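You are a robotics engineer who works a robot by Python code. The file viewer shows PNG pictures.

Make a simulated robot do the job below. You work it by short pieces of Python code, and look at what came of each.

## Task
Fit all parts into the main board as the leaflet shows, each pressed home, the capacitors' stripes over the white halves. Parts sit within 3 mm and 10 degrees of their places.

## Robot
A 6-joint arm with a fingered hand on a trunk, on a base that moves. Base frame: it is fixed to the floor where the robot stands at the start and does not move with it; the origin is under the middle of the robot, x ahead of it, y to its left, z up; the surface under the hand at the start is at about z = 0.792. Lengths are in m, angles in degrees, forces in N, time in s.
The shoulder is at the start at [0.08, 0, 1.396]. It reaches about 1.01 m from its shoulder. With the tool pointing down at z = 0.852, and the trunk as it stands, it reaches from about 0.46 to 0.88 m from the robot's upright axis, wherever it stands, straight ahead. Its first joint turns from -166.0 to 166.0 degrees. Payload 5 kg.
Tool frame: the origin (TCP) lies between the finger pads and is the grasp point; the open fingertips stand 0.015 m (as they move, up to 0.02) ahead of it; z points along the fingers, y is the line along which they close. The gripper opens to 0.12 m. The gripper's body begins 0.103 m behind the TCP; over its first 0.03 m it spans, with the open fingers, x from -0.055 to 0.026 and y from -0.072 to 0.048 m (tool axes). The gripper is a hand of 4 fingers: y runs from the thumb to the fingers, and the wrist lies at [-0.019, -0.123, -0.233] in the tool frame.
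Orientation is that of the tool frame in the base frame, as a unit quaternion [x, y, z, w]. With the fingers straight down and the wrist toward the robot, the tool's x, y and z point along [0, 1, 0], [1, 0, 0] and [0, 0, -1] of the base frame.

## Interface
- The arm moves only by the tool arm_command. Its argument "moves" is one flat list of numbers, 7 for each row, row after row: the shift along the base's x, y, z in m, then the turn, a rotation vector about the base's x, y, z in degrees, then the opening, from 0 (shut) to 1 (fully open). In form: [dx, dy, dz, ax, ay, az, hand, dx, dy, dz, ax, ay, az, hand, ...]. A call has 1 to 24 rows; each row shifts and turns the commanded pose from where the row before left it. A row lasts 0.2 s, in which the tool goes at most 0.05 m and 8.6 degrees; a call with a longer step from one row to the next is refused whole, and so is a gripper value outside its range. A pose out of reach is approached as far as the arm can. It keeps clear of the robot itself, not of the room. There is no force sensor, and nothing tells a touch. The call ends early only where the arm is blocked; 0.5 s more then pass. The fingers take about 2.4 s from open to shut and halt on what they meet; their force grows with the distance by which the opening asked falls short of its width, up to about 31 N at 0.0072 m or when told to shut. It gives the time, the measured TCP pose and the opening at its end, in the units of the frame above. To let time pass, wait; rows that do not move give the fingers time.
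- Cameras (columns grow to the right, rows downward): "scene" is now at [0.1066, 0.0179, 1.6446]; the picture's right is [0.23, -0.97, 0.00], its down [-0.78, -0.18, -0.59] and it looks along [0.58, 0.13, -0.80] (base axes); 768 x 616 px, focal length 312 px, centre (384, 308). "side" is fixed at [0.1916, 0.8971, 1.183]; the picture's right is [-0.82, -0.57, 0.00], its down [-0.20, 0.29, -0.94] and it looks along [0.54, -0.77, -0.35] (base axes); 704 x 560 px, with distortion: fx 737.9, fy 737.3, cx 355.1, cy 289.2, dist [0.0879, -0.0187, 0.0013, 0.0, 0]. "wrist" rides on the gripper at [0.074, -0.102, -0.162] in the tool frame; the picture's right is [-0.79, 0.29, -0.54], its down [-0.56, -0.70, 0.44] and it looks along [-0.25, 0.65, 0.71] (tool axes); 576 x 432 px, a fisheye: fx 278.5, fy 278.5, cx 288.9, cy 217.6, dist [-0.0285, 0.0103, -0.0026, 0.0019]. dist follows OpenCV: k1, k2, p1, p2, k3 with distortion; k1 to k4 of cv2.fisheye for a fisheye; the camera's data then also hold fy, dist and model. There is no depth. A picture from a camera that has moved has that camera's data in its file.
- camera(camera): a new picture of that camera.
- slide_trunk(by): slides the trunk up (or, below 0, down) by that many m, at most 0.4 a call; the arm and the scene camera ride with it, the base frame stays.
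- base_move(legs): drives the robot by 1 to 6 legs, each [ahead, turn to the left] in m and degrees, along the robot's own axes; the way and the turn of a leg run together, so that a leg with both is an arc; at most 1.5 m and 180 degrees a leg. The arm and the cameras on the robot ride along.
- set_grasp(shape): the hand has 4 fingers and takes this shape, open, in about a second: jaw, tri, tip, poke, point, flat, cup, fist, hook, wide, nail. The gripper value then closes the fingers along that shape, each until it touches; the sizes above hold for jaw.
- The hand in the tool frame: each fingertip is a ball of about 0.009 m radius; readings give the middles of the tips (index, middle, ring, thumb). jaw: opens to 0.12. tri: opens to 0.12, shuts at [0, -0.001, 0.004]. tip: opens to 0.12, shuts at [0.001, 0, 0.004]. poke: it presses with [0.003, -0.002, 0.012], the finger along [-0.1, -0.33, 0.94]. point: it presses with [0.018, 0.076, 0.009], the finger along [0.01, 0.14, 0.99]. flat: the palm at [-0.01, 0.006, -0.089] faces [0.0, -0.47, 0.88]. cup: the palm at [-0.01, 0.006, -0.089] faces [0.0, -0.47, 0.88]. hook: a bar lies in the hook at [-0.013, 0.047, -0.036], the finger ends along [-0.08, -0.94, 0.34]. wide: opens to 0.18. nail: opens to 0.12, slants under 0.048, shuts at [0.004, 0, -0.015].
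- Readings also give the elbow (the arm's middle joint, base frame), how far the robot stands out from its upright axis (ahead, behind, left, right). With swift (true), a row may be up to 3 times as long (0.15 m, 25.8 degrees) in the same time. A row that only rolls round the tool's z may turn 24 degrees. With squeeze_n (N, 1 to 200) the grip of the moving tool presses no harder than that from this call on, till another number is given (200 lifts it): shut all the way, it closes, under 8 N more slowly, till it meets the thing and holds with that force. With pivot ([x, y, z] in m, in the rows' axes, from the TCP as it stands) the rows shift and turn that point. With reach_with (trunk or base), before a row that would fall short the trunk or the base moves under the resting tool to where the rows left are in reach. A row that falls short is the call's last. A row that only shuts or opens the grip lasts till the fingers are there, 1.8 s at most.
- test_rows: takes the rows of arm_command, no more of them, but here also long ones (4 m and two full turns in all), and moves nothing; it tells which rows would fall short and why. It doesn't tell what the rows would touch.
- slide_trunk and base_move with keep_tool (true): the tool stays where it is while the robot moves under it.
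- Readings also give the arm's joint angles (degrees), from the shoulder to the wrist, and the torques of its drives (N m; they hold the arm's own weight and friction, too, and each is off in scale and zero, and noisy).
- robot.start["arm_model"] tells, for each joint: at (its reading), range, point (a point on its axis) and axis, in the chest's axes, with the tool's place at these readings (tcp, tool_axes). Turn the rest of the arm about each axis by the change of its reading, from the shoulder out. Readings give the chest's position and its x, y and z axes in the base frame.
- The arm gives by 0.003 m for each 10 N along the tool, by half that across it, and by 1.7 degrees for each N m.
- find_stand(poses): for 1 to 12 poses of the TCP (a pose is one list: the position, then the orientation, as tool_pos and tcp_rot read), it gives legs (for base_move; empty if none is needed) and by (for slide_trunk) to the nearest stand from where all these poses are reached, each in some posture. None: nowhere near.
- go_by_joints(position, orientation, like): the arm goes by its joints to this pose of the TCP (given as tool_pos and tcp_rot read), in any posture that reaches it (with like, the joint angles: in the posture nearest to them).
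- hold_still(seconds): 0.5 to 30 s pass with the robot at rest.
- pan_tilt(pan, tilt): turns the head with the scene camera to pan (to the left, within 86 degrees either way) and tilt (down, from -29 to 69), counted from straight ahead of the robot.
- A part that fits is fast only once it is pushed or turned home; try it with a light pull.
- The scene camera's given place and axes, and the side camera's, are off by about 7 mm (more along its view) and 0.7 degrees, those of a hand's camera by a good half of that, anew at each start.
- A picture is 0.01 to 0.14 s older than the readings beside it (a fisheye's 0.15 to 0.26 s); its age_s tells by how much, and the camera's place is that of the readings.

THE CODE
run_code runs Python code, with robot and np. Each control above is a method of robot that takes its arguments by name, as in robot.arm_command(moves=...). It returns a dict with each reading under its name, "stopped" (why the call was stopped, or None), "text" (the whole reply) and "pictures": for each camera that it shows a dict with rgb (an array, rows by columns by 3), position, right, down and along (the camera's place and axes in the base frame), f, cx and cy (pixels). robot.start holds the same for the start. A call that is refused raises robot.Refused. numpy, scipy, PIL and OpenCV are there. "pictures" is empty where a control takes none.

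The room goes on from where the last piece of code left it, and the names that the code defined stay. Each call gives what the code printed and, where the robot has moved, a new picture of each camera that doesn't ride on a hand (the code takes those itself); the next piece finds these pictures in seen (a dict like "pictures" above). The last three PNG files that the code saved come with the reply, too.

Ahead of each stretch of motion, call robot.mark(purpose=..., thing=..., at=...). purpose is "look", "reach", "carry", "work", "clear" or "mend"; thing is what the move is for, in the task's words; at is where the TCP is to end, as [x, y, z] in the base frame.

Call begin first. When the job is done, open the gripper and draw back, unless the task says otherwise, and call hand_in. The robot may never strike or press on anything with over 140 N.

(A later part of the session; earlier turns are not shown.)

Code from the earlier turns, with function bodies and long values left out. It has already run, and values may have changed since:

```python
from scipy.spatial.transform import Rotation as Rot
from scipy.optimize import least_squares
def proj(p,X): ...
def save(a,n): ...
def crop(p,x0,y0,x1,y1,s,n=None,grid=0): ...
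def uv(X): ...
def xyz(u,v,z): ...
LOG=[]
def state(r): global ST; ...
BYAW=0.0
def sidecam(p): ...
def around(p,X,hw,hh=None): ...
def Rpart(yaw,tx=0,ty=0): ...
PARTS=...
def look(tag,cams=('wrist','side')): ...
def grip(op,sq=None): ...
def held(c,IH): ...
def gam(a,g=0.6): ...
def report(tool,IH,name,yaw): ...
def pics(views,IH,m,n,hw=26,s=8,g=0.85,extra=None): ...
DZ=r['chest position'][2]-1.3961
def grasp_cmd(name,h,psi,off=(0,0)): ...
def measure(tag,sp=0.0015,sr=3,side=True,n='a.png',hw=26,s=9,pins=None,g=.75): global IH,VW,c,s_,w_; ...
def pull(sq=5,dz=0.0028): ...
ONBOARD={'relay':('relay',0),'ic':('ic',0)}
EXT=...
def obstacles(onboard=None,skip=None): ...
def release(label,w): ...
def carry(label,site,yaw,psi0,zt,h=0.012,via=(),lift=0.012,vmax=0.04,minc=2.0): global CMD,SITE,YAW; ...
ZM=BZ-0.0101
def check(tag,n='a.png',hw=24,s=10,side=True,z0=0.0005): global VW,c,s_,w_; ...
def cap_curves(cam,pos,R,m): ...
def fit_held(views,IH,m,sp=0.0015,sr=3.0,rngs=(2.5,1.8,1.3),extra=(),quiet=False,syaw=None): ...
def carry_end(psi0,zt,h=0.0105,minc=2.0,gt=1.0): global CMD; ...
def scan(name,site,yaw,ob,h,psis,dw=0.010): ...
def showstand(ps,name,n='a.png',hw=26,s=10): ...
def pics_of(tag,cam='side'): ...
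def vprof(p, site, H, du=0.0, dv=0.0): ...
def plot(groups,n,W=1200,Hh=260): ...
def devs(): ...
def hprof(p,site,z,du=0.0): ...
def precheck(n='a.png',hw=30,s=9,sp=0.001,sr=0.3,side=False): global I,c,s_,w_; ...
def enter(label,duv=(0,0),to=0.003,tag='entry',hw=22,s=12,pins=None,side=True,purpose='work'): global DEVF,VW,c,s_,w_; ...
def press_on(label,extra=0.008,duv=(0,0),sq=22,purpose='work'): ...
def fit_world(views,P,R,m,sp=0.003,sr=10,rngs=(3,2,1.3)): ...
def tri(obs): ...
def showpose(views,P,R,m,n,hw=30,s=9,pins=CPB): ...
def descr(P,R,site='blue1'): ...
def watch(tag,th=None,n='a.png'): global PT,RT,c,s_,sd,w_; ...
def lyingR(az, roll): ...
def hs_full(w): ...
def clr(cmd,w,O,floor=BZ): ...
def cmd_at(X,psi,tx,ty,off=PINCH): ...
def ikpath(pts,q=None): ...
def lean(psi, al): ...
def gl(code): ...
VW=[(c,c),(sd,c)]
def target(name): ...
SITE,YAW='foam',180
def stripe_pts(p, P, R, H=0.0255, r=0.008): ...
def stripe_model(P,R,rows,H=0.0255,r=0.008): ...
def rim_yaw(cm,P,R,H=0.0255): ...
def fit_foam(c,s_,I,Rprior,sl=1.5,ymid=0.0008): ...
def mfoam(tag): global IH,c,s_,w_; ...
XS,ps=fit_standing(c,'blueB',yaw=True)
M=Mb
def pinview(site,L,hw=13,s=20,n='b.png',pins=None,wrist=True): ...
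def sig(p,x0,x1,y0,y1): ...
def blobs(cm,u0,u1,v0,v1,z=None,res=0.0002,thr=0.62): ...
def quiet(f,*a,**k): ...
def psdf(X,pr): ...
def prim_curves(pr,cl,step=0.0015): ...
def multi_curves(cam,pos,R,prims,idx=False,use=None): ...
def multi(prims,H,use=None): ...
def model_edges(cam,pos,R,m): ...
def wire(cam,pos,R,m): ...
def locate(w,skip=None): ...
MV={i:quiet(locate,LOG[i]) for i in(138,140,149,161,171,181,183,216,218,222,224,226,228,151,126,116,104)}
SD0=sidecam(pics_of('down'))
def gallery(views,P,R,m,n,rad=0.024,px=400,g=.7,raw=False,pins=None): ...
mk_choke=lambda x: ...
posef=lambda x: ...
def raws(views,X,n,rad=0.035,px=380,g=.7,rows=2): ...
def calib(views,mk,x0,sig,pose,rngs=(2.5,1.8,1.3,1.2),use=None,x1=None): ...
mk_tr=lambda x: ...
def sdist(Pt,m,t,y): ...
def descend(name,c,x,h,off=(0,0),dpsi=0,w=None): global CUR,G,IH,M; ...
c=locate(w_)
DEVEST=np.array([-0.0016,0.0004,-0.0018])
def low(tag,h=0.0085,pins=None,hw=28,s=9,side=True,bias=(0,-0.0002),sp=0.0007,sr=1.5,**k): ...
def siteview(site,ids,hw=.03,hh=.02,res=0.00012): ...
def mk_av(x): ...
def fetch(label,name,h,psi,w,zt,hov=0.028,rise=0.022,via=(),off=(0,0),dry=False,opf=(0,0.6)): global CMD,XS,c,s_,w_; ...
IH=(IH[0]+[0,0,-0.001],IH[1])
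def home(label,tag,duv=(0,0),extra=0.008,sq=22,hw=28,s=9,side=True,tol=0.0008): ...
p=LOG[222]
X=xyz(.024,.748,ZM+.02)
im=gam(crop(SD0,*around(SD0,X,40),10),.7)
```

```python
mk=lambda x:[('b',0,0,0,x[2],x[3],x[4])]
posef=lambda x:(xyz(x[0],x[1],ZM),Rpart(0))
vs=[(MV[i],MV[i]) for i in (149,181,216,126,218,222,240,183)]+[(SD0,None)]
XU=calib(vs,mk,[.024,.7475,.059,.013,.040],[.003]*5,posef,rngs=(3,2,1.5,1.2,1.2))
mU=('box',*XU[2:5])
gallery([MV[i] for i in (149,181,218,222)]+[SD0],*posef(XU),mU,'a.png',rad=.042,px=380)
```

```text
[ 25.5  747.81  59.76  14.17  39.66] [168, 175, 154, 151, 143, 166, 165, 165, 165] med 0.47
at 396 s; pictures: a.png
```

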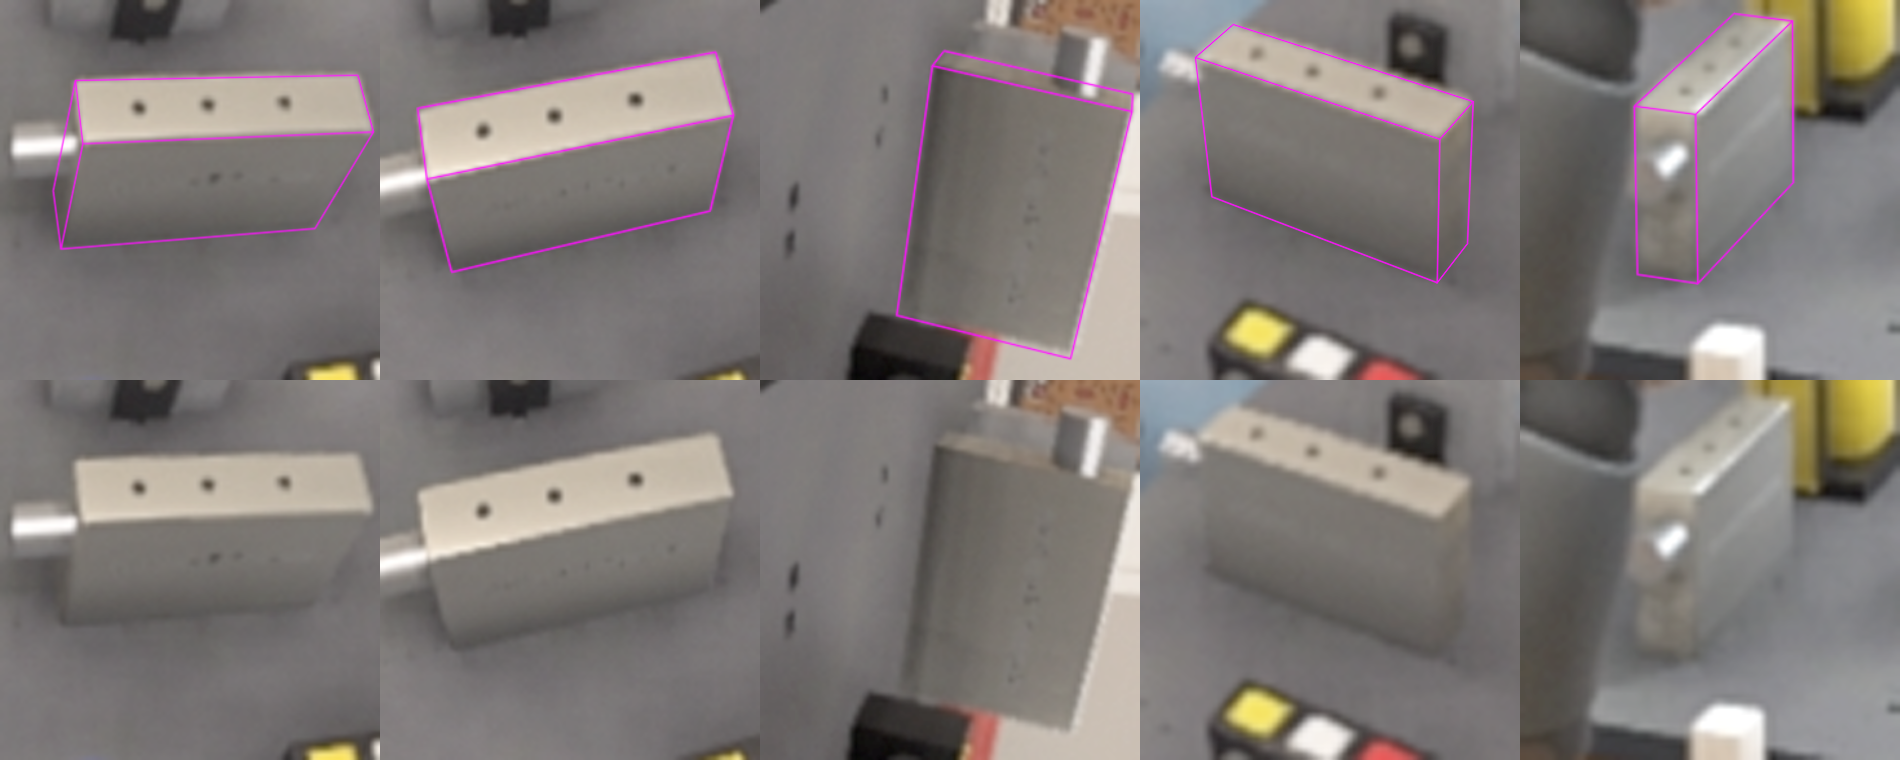

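```python
PARTS['tuner']=[('box',0.0596,0.0140,0.0397),XU[0],XU[1],0]
print(uv(target('tuner')), BYAW)
ob=dict(ONBOARD); ob['av']=('av',0)
for h in (0.026,0.03): 
    scan('tuner','tuner',90,ob,h,[-4])
im=siteview('tuner',[149,126,151,104],hw=.014,hh=.037,res=0.0001); save(im,'a.png')
print(np.array(ST['joint angles']).round(0), DZ)
```

```text
[-0.09837087  0.63036654  0.80265897] 0.14476791817244808
tuner tuner -4 86 pick 0.2 hsA place 9.8 av reach 0.0 0.0
tuner tuner -4 86 pick 1.4 hsA place 11.9 av reach 0.0 0.0
[ -6.   6.   0.  86.  38. -88. -82.] 0.08650000000000002
at 396 s; pictures: a.png
```

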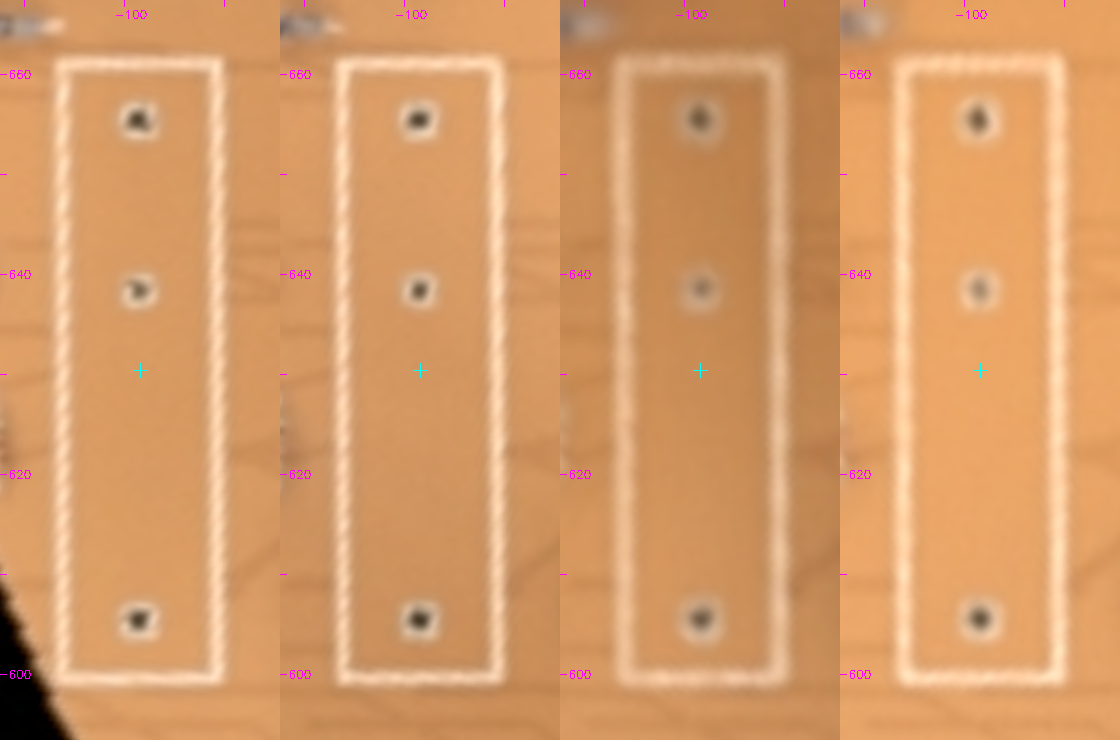

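```python
X=xyz(.021,.803,ZM+.02)
raws([MV[i] for i in (149,181,183,126,216,222,240,104)],X,'a.png',rad=.036,px=450)
X2=xyz(.202,.750,ZM+.02)
for i in MV: print(i,(uv(MV[i]['position'])).round(3), proj(MV[i],X).round(0), proj(MV[i],X2).round(0))
im=np.hstack([gam(crop(SD0,*around(SD0,X,32),10),.7),gam(crop(SD0,*around(SD0,X2,32),10),.7)]); save(im,'b.png')
raws([MV[i] for i in (138,140,161,116,222,224,254,240)],X2,'c.png',rad=.036,px=450)
```

```text
138 [0.105 0.628 1.002] [ 10. 139.] [207. 179.]
140 [0.106 0.627 0.975] [  4. 116.] [217. 160.]
149 [-0.04   0.628  1.006] [160. 136.] [321. 180.]
161 [0.171 0.575 1.006] [268. 128.] [321. 285.]
171 [-0.027  0.574  1.005] [352. 263.] [406. 411.]
181 [0.004 0.645 1.006] [ 93. 151.] [281. 175.]
183 [0.005 0.641 0.978] [ 92. 124.] [293. 156.]
216 [0.051 0.521 0.969] [260.  86.] [376. 206.]
218 [-0.063  0.529  0.822] [357.  64.] [322. 219.]
222 [0.155 0.551 1.004] [261. 146.] [399. 230.]
224 [0.149 0.559 1.006] [248. 136.] [395. 213.]
226 [0.149 0.559 1.001] [248. 132.] [397. 209.]
228 [0.003 0.643 0.977] [ 95. 125.] [295. 157.]
151 [-0.103  0.547  1.023] [380. 293.] [427. 409.]
126 [-0.084  0.628  1.003] [202. 134.] [345. 178.]
116 [0.092 0.502 1.005] [218.  80.] [326. 184.]
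104 [-0.089  0.552  1.004] [327. 182.] [418. 282.]
240 [0.044 0.605 1.003] [212. 142.] [347. 276.]
254 [0.149 0.619 1.   ] [367. 308.] [272. 480.]
at 396 s; pictures: a.png, b.png, c.png
```

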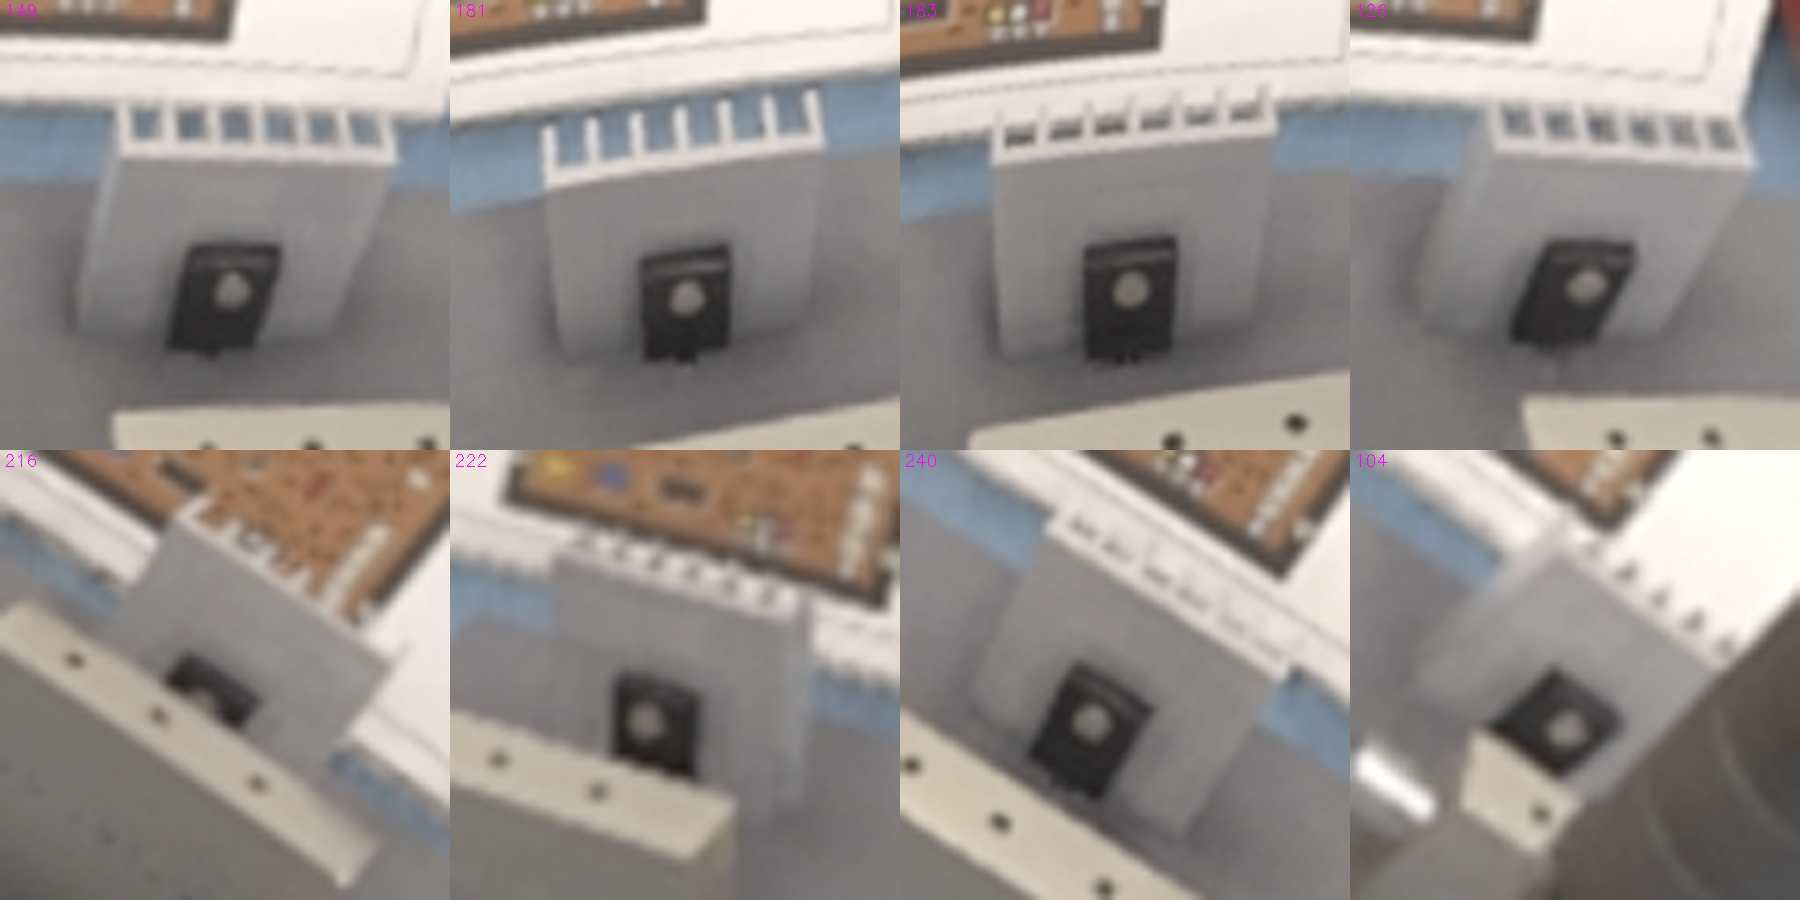

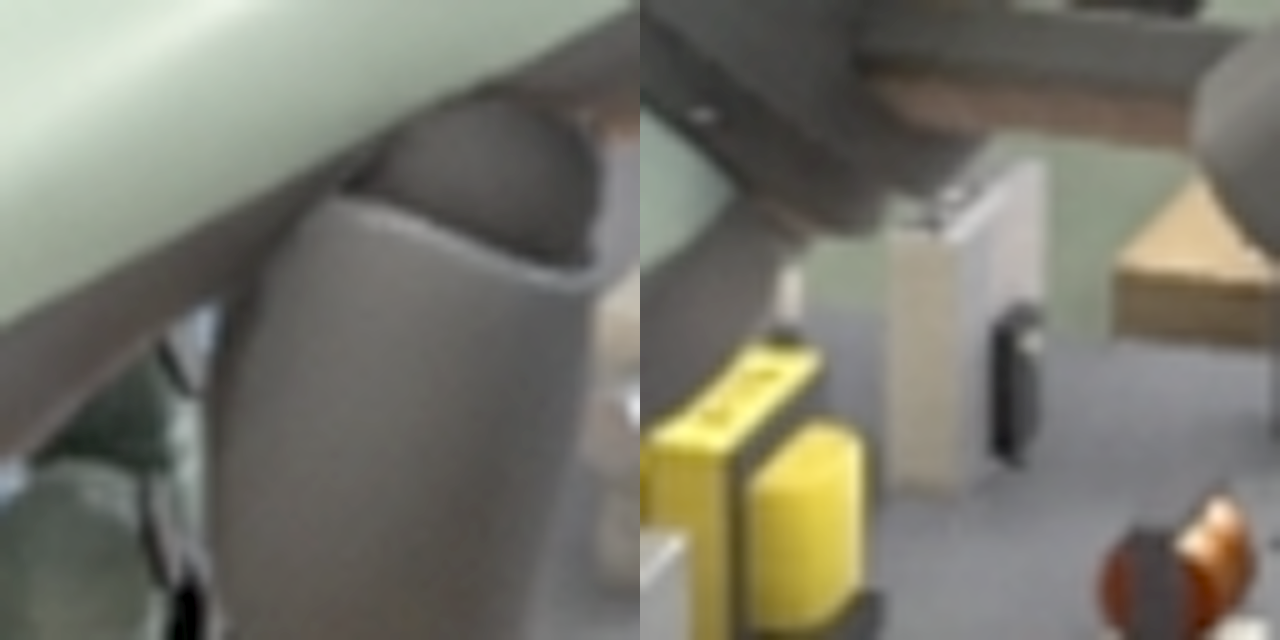

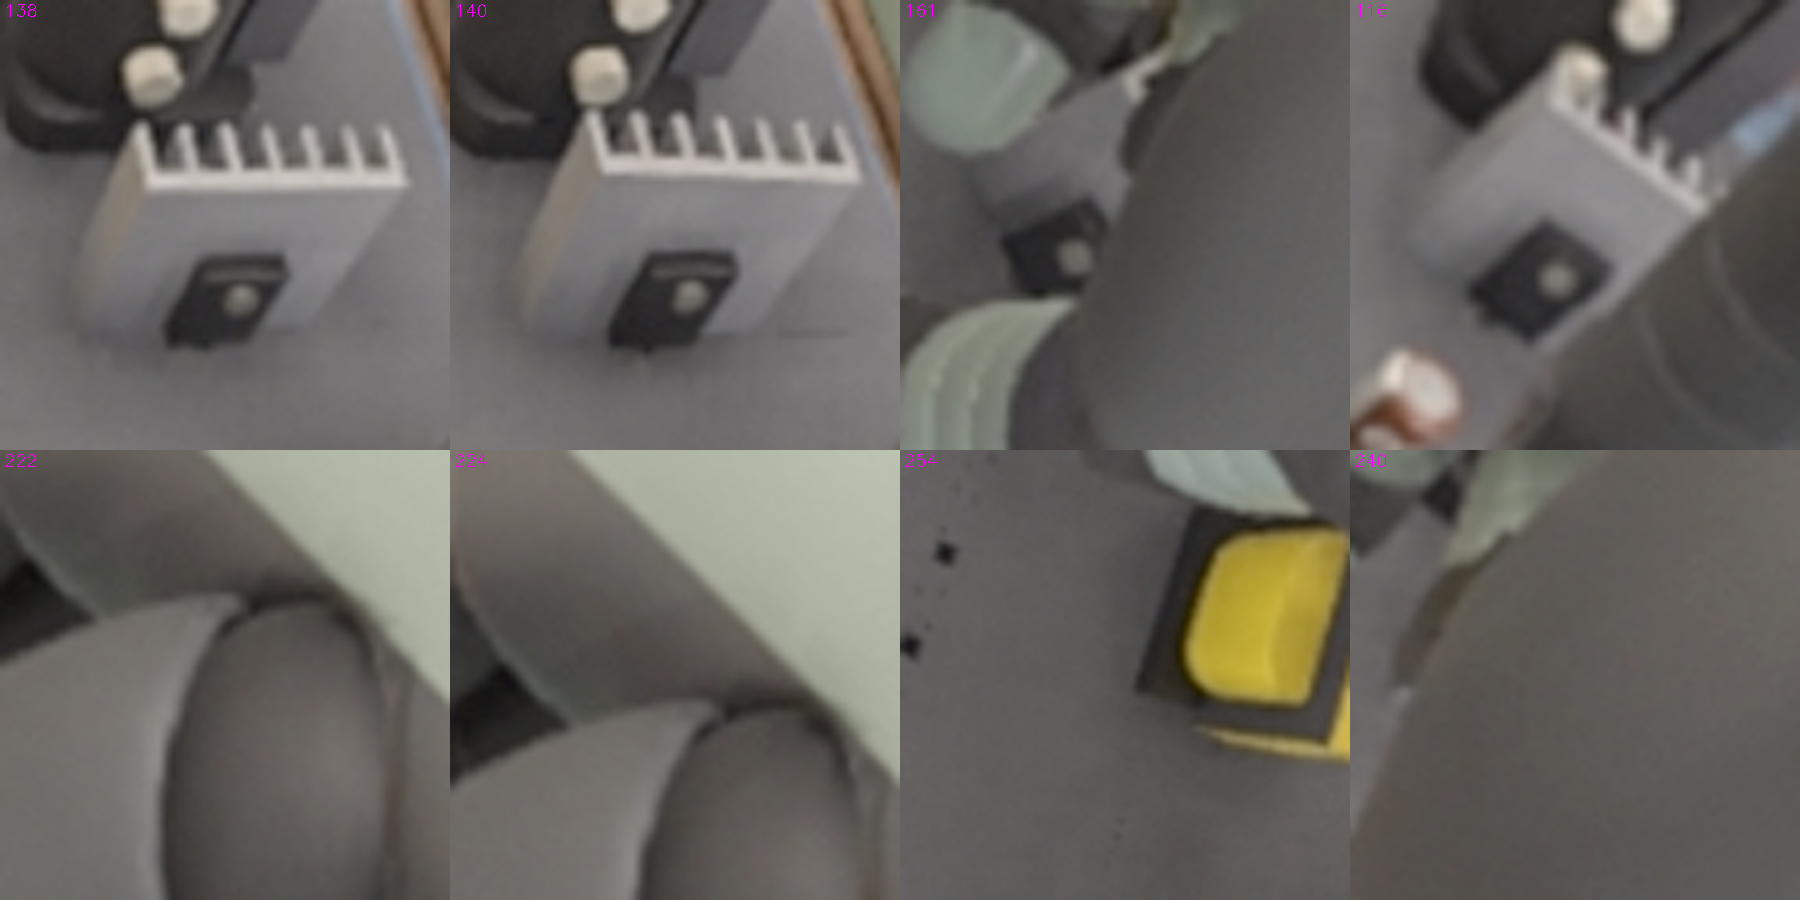

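```python
def rawpx(cm,X,rad,px,pt):
    d=X-cm['position']; e=np.cross(d,[0,0,1]); hw=int(np.linalg.norm(proj(cm,X+e/np.linalg.norm(e)*rad)-proj(cm,X)))+1; bx=around(cm,X,hw)
    return np.array([bx[0]+ (pt[0]+.5)/px*2*hw-.5, bx[1]+(pt[1]+.5)/px*2*hw-.5]),bx
print(rawpx(MV[149],X,.036,450,(0,0)))
```

```text
(array([122.58222222,  97.58222222]), (123, 98, 197, 172))
at 396 s; pictures: none, as the robot has not moved
```

```python
def tri(obs,x0):
    s=least_squares(lambda x:np.concatenate([proj(cm,xyz(*x))-p for cm,p in obs]),x0,x_scale=.001); return s.x,abs(s.fun).max()
XA=xyz(.021,.803,ZM+.02); XB=xyz(.202,.750,ZM+.02)
A=lambda i,p:(MV[i],rawpx(MV[i],XA,.036,450,p)[0])
x0=[.021,.803,ZM+.02]
def sh(n,o): x,e=tri(o,x0); print(n,((x-[0,0,ZM])*1e3).round(1),round(e,2))
sh('top front left',[A(149,(119,156)),A(181,(97,187)),A(183,(95,165)),A(126,(146,151)),A(216,(180,70)),A(222,(104,110)),A(240,(148,80)),A(104,(213,98))])
sh('top front right',[A(149,(397,162)),A(181,(374,147)),A(183,(377,132)),A(126,(404,167)),A(216,(388,210)),A(222,(347,168)),A(240,(385,232))])
sh('screw',[A(149,(232,290)),A(181,(236,298)),A(183,(230,291)),A(126,(235,286)),A(222,(194,270)),A(240,(192,271)),A(104,(217,278))])
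sh('tr bottom left',[A(149,(167,347)),A(181,(194,361)),A(183,(185,362)),A(126,(160,339)),A(240,(130,305))])
sh('tr bottom right',[A(149,(256,351)),A(181,(280,351)),A(183,(275,352)),A(126,(247,346)),A(240,(200,350))])
sh('tr top back left',[A(149,(190,243)),A(181,(190,257)),A(183,(185,246)),A(126,(197,240)),A(240,(177,211)),A(222,(170,222))])
```

```text
top front left [-2.000e-01  7.979e+02  4.120e+01] 0.74
top front right [ 41.5 797.8  41.7] 1.24
screw [ 20.2 791.4  19.4] 0.51
tr bottom left [ 13.3 793.8   2.5] 0.78
tr bottom right [ 27.6 791.2   4.7] 1.0
tr top back left [ 13.3 796.4  24.1] 0.66
at 396 s; pictures: none, as the robot has not moved
```

```python
# x: u, v(front face of the plate), W, D, H, transistor w, d, z0, z1
mkh=lambda x:[('b',0,x[3]/2,0,x[2],x[3],x[4]),('b',0,-x[6]/2,x[7],x[5],x[6],x[8]-x[7])]
x0=[.0206,.7975,.041,.012,.0415,.015,.0045,.003,.023]; sg=[.002,.002,.001,.001,.001,.001,.001,.001,.001]
vA=[(MV[i],MV[i]) for i in (149,181,183,228,126,222,240,104,138,140)]
XHA=calib(vA,mkh,x0,sg,posef,rngs=(2,1.5,1.2,1.2))
x0b=np.array(x0); x0b[:2]=[.2017,.7447]
vB=[(MV[i],MV[i]) for i in (138,140,116,181,183,228,149,126)]+[(SD0,None)]
XHB=calib(vB,mkh,x0b,sg,posef,rngs=(3,2,1.5,1.2,1.2))
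gallery([MV[i] for i in (149,181,126,222,240)],*posef(XHA),multi(mkh(XHA),.041),'a.png',rad=.034,px=380)
gallery([MV[i] for i in (138,140,181,149)]+[SD0],*posef(XHB),multi(mkh(XHB),.041),'b.png',rad=.034,px=380)
```

```text
[ 20.49 797.57  41.9   11.07  41.38  14.45   4.5    2.7   23.22] [198, 181, 166, 172, 189, 162, 185, 122, 137, 97] med 0.53
[200.69 743.48  42.44  11.17  41.91  13.86   4.5    3.2   23.7 ] [174, 171, 135, 200, 179, 183, 180, 107, 161] med 0.47
at 396 s; pictures: a.png, b.png
```

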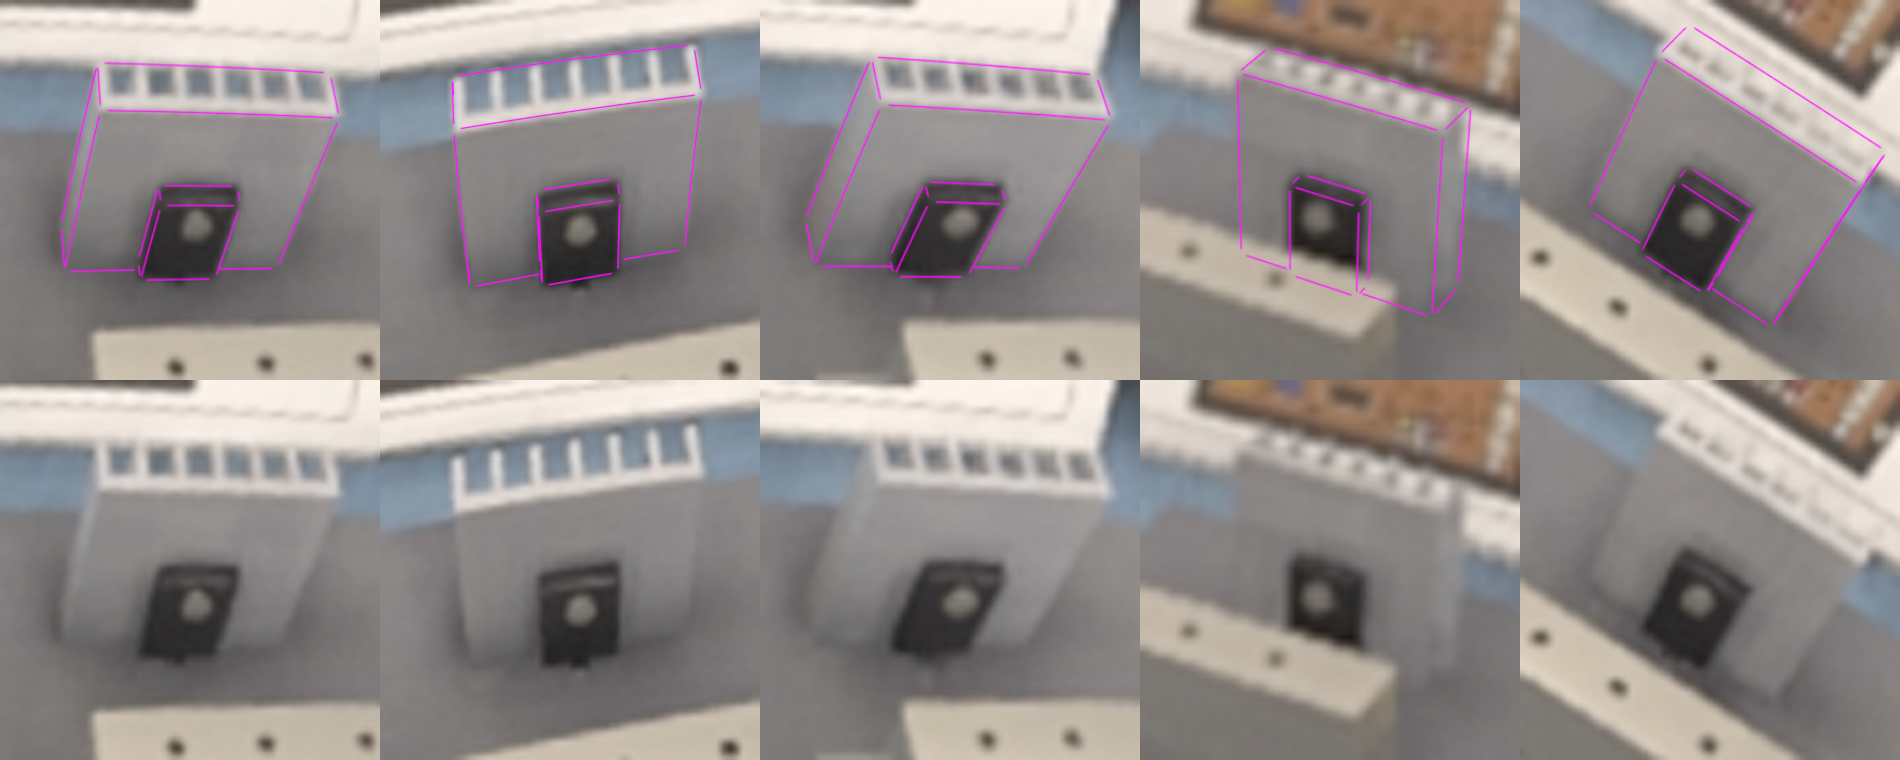

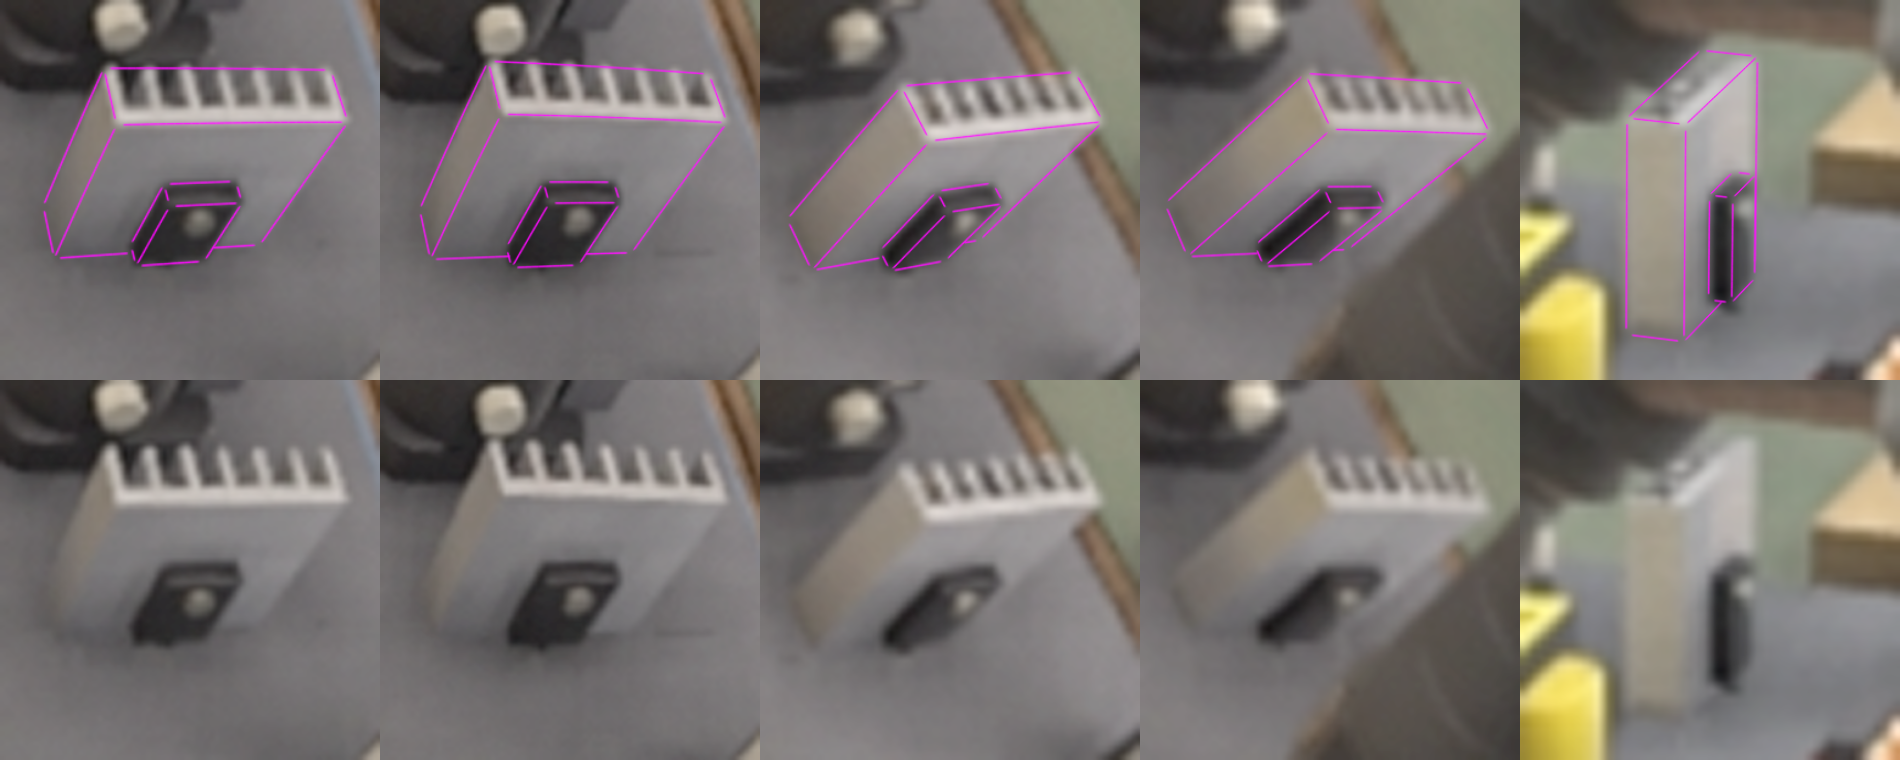

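```python
HW,HD,HH=0.0420,0.0111,0.0416
PRH=[('b',0,0,0,HW,HD,HH),('b',0,-HD/2-.00225,.003,.0142,.0045,.0205)]
MH=multi(PRH,HH)
PARTS['hsA']=[MH,XHA[0],XHA[1]+HD/2,0]; PARTS['hsB']=[MH,XHB[0],XHB[1]+HD/2,0]
EXT['hsA']=EXT['hsB']=multi([PRH[0],('b',0,-HD/2-.003,.0,.0145,.006,.024)],HH)
EXT['tuner']=('box',0.084,0.014,0.040)
for h in (0.026,0.028,0.030):
  for w in (0.022,0.026,0.031):
    g=grasp_cmd('tuner',h,-4); g[:3]+=DEVEST
    print(h,w,clr(g,w,obstacles(ob,'tuner'),ZM), clr(g,w,[o for o in obstacles(ob) if o[0]=='tuner'],ZM)[0])
```

```text
0.026 0.022 ([(6.4, 'hsA'), (37.2, 'tr')], 17.0) [(3.2, 'tuner')]
0.026 0.026 ([(4.6, 'hsA'), (37.2, 'tr')], 17.0) [(5.2, 'tuner')]
0.026 0.031 ([(2.4, 'hsA'), (37.2, 'tr')], 17.0) [(7.7, 'tuner')]
0.028 0.022 ([(7.3, 'hsA'), (38.8, 'tr')], 19.0) [(3.2, 'tuner')]
0.028 0.026 ([(5.5, 'hsA'), (38.8, 'tr')], 19.0) [(5.2, 'tuner')]
0.028 0.031 ([(3.5, 'hsA'), (38.8, 'tr')], 19.0) [(7.7, 'tuner')]
0.03 0.022 ([(8.2, 'hsA'), (40.5, 'tr')], 21.0) [(3.2, 'tuner')]
0.03 0.026 ([(6.3, 'hsA'), (40.5, 'tr')], 21.0) [(5.2, 'tuner')]
0.03 0.031 ([(3.8, 'hsA'), (40.5, 'tr')], 21.0) [(7.7, 'tuner')]
at 396 s; pictures: none, as the robot has not moved
```

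```python
release('AV sockets',0.047)
ps=fetch('tuner','tuner',0.028,-4,0.025,0.864,hov=0.028,rise=0.022,opf=(0.1,0.7))
gallery([c],*ps,PARTS['tuner'][0],'a.png',rad=.06,px=600)
```

```text
clear (np.float64(11.0), 'ic') (np.float64(13.7), 'hsA') at grasp ([(6.0, 'hsA'), (38.8, 'tr')], 19.0)
t 401.0 cmd [ 28.2 748.1 854.4] [-4.  0.  0.] err [-1.8  2.3 -2.9] w 0.0262 tq [1.95, 16.54, -1.83, 11.45, -0.55, 0.99, -0.02] trunk 0.077
loc n 15 dev [-1.43  2.5  -1.7 ] [-0.02  0.03  0.35] med 0.11
holes 11 dev [-1.36  2.44 -1.41] [-0.01 -0.01  0.34] med 0.12
tuner stands off by mm [-0.32 -0.09] n 35
w 0.0262 [[0.0021, 0.0212, 0.0049], [-0.0002, -0.0235, 0.0037]]
at 401 s; pictures: scene, side, a.png
```

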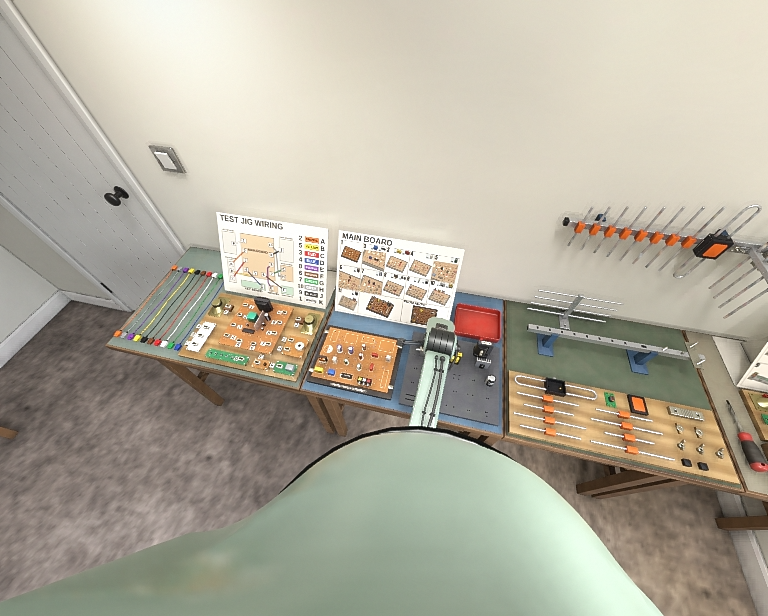

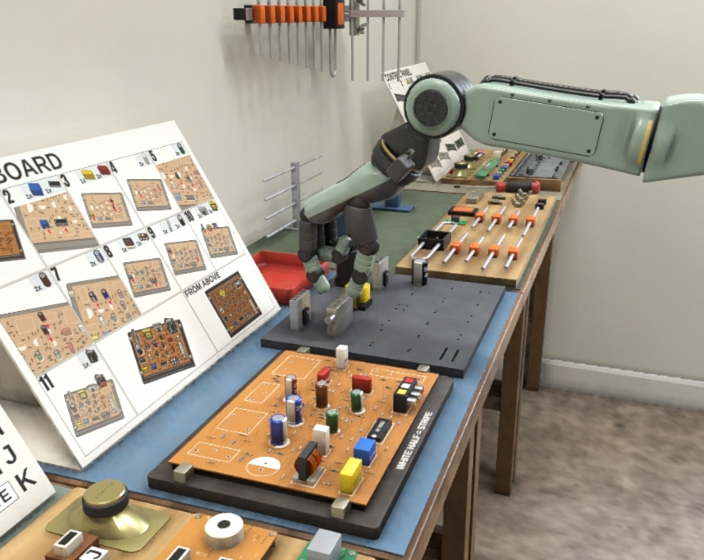

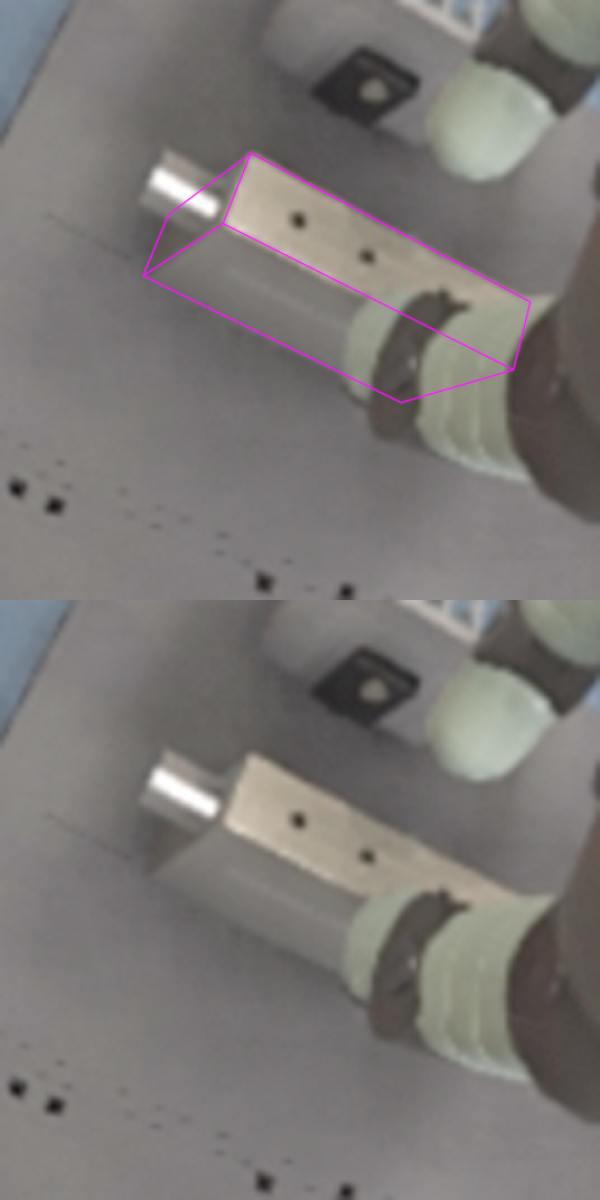

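```python
descend('tuner',c,XS,0.028)
grip(0,12)
w_,s_=look('tuner gripped'); c=locate(w_); MV[w_['id']]=c
print(ST['width'],[ST['fingertips'][i] for i in(0,3)])
m,u,v,y=PARTS['tuner']; IH=(c['tR'].T@(xyz(u,v,ZM)-c['tp']),c['tR'].T@Rpart(0))
VW=[(c,c),(sidecam(s_),c)]; IH=fit_held(VW,IH,M,0.001,2); print(IH[0]*1e3, uv(held(c,IH)[0]))
pics(VW,IH,M,'a.png',hw=50,s=6,g=.75)
```

```text
clear ([(6.0, 'hsA'), (39.0, 'tr')], 19.0)
t 402.5 cmd [ 27.7 746.  826. ] [-4.  0.  0.] err [ 0.2  1.8 -1.5] w 0.0262 tq [2.32, 16.5, -1.77, 11.26, -0.55, 0.94, 0.13] trunk 0.077
t 404.2 cmd [ 27.7 746.  826. ] [-4.  0.  0.] err [ 0.3  2.  -3.1] w 0.0112 tq [2.32, 17.17, -1.69, 11.1, -0.49, 0.93, 0.02] trunk 0.077
loc n 13 dev [-1.26  2.31 -1.93] [-0.05  0.02 -0.08] med 0.11
holes 8 dev [-1.1   2.15 -1.6 ] [-0.1 -0.  -0.1] med 0.18
0.0113 [[0.002, 0.0148, 0.004], [0.0001, -0.012, 0.0037]]
fit: shift mm(tool) [ 0.35  1.68 -0.94] rot deg(tool) [ 3.2 -0.9 -0.6] sd rot [0.4 0.4 0.5] n/med [(30, 0.2), (36, 0.15)]
[ 0.95447782 -0.24304568 30.82913988] [0.02562015 0.74792254 0.79353929]
at 405 s; pictures: scene, side, a.png
```

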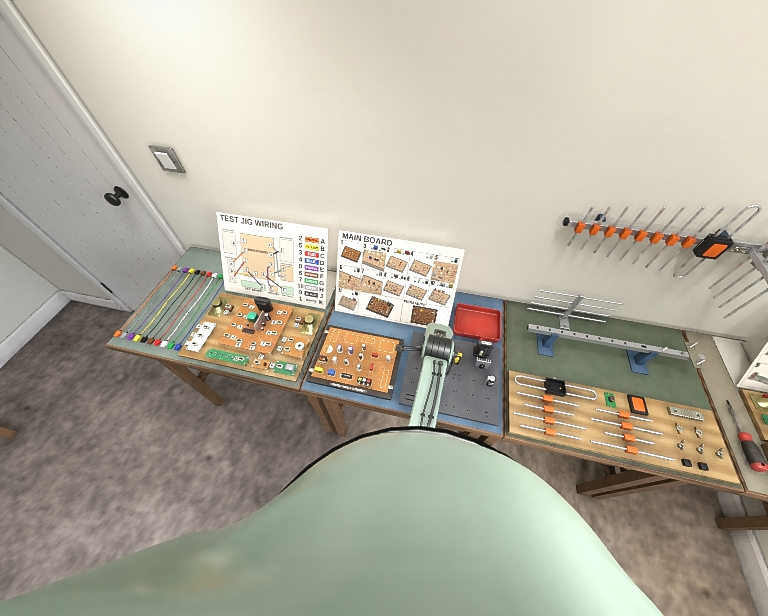

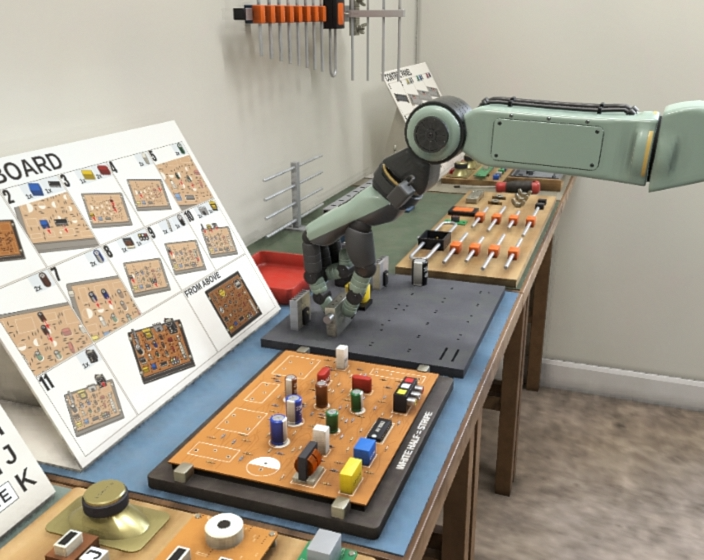

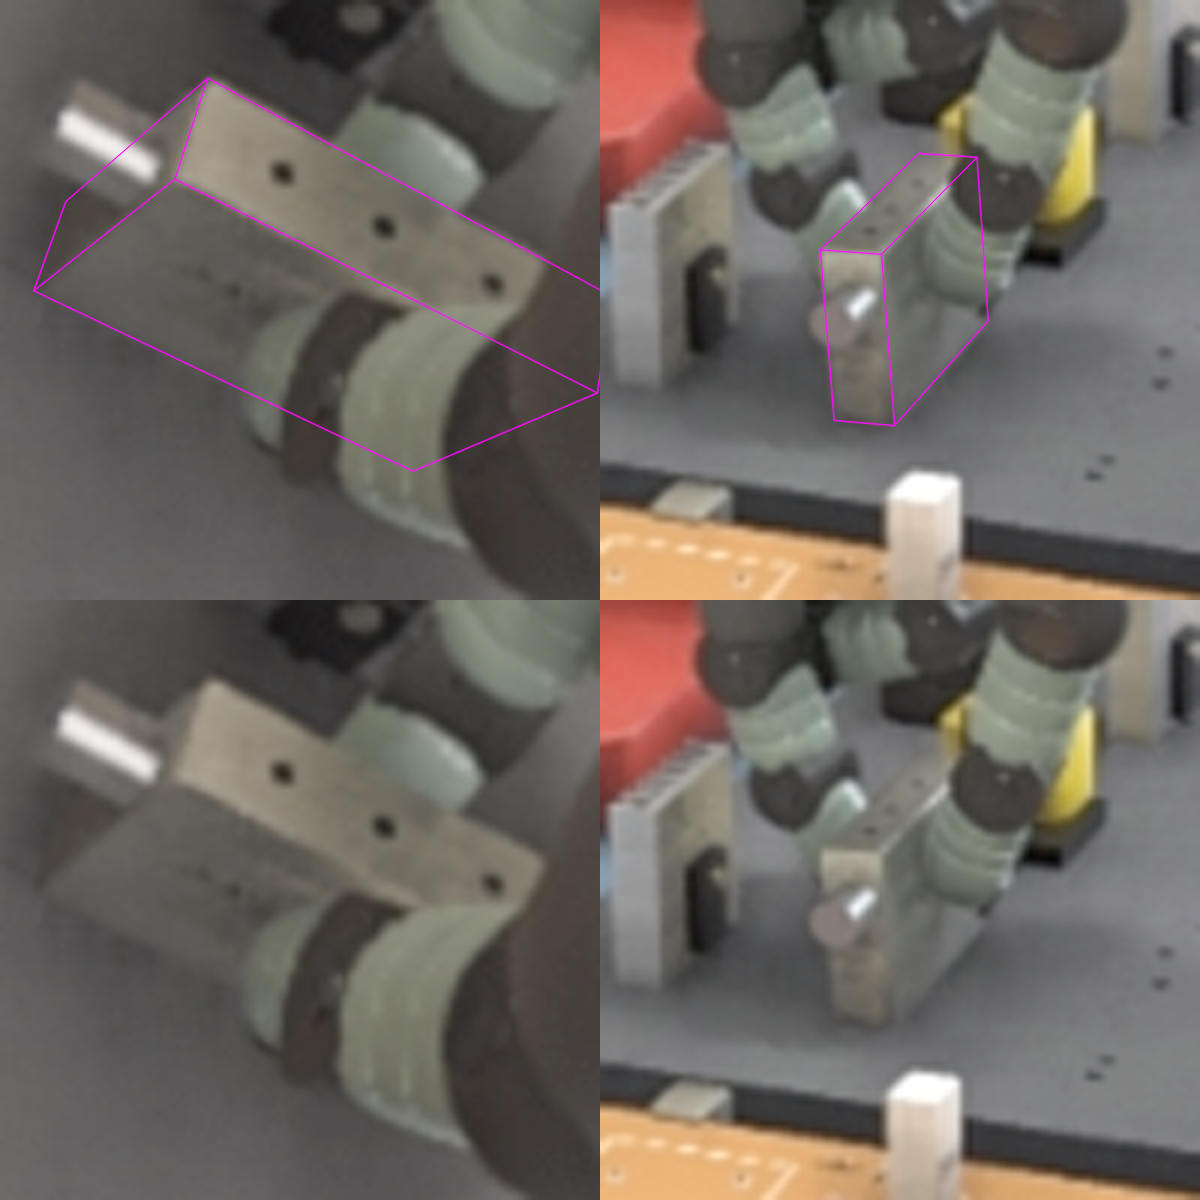

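```python
IH_g=IH
IH=(np.array([0.001,0.0004,0.0310]),Rot.from_rotvec([np.radians(1.0),0,0]).as_matrix()@(c['tR'].T@Rpart(0)))
PU=[(-.025,0),(.008,0),(.025,0)]
carry('tuner','tuner',90,86,0.868,h=0.012)
d=measure('tuner over site',pins=PU,hw=50,s=6,sp=0.0015,sr=3)
```

```text
clear (np.float64(11.5), 'whiteA/part') seated (np.float64(0.012379449628613022), 'av')
t 408.5 cmd [-95.8 630.9 847.4] [86.   0.1  0.9] err [-0.2  0.7 -3.4] w 0.0114 tq [2.17, 17.12, -1.8, 10.19, 0.94, -0.37, 0.08] trunk 0.077
loc n 3 dev [-1.17  2.29 -2.94] [-0.04  0.01 -0.01] med 0.08
w 0.0114 [[0.002, 0.0148, 0.004], [0.0001, -0.012, 0.0037]]
fit: shift mm(tool) [ 0.87 -0.09 -1.15] rot deg(tool) [ 2.5 -0.6 -0.6] sd rot [0.4 0.2 0.5] n/med [(37, 0.26), (47, 0.21)]
tuner foot off mm (u,v,z) [ 1.73  1.22 12.03] yaw off 0.6 lean of axis to u,v deg [-2.6 -0.4]
at 409 s; pictures: scene, side, a.png
```

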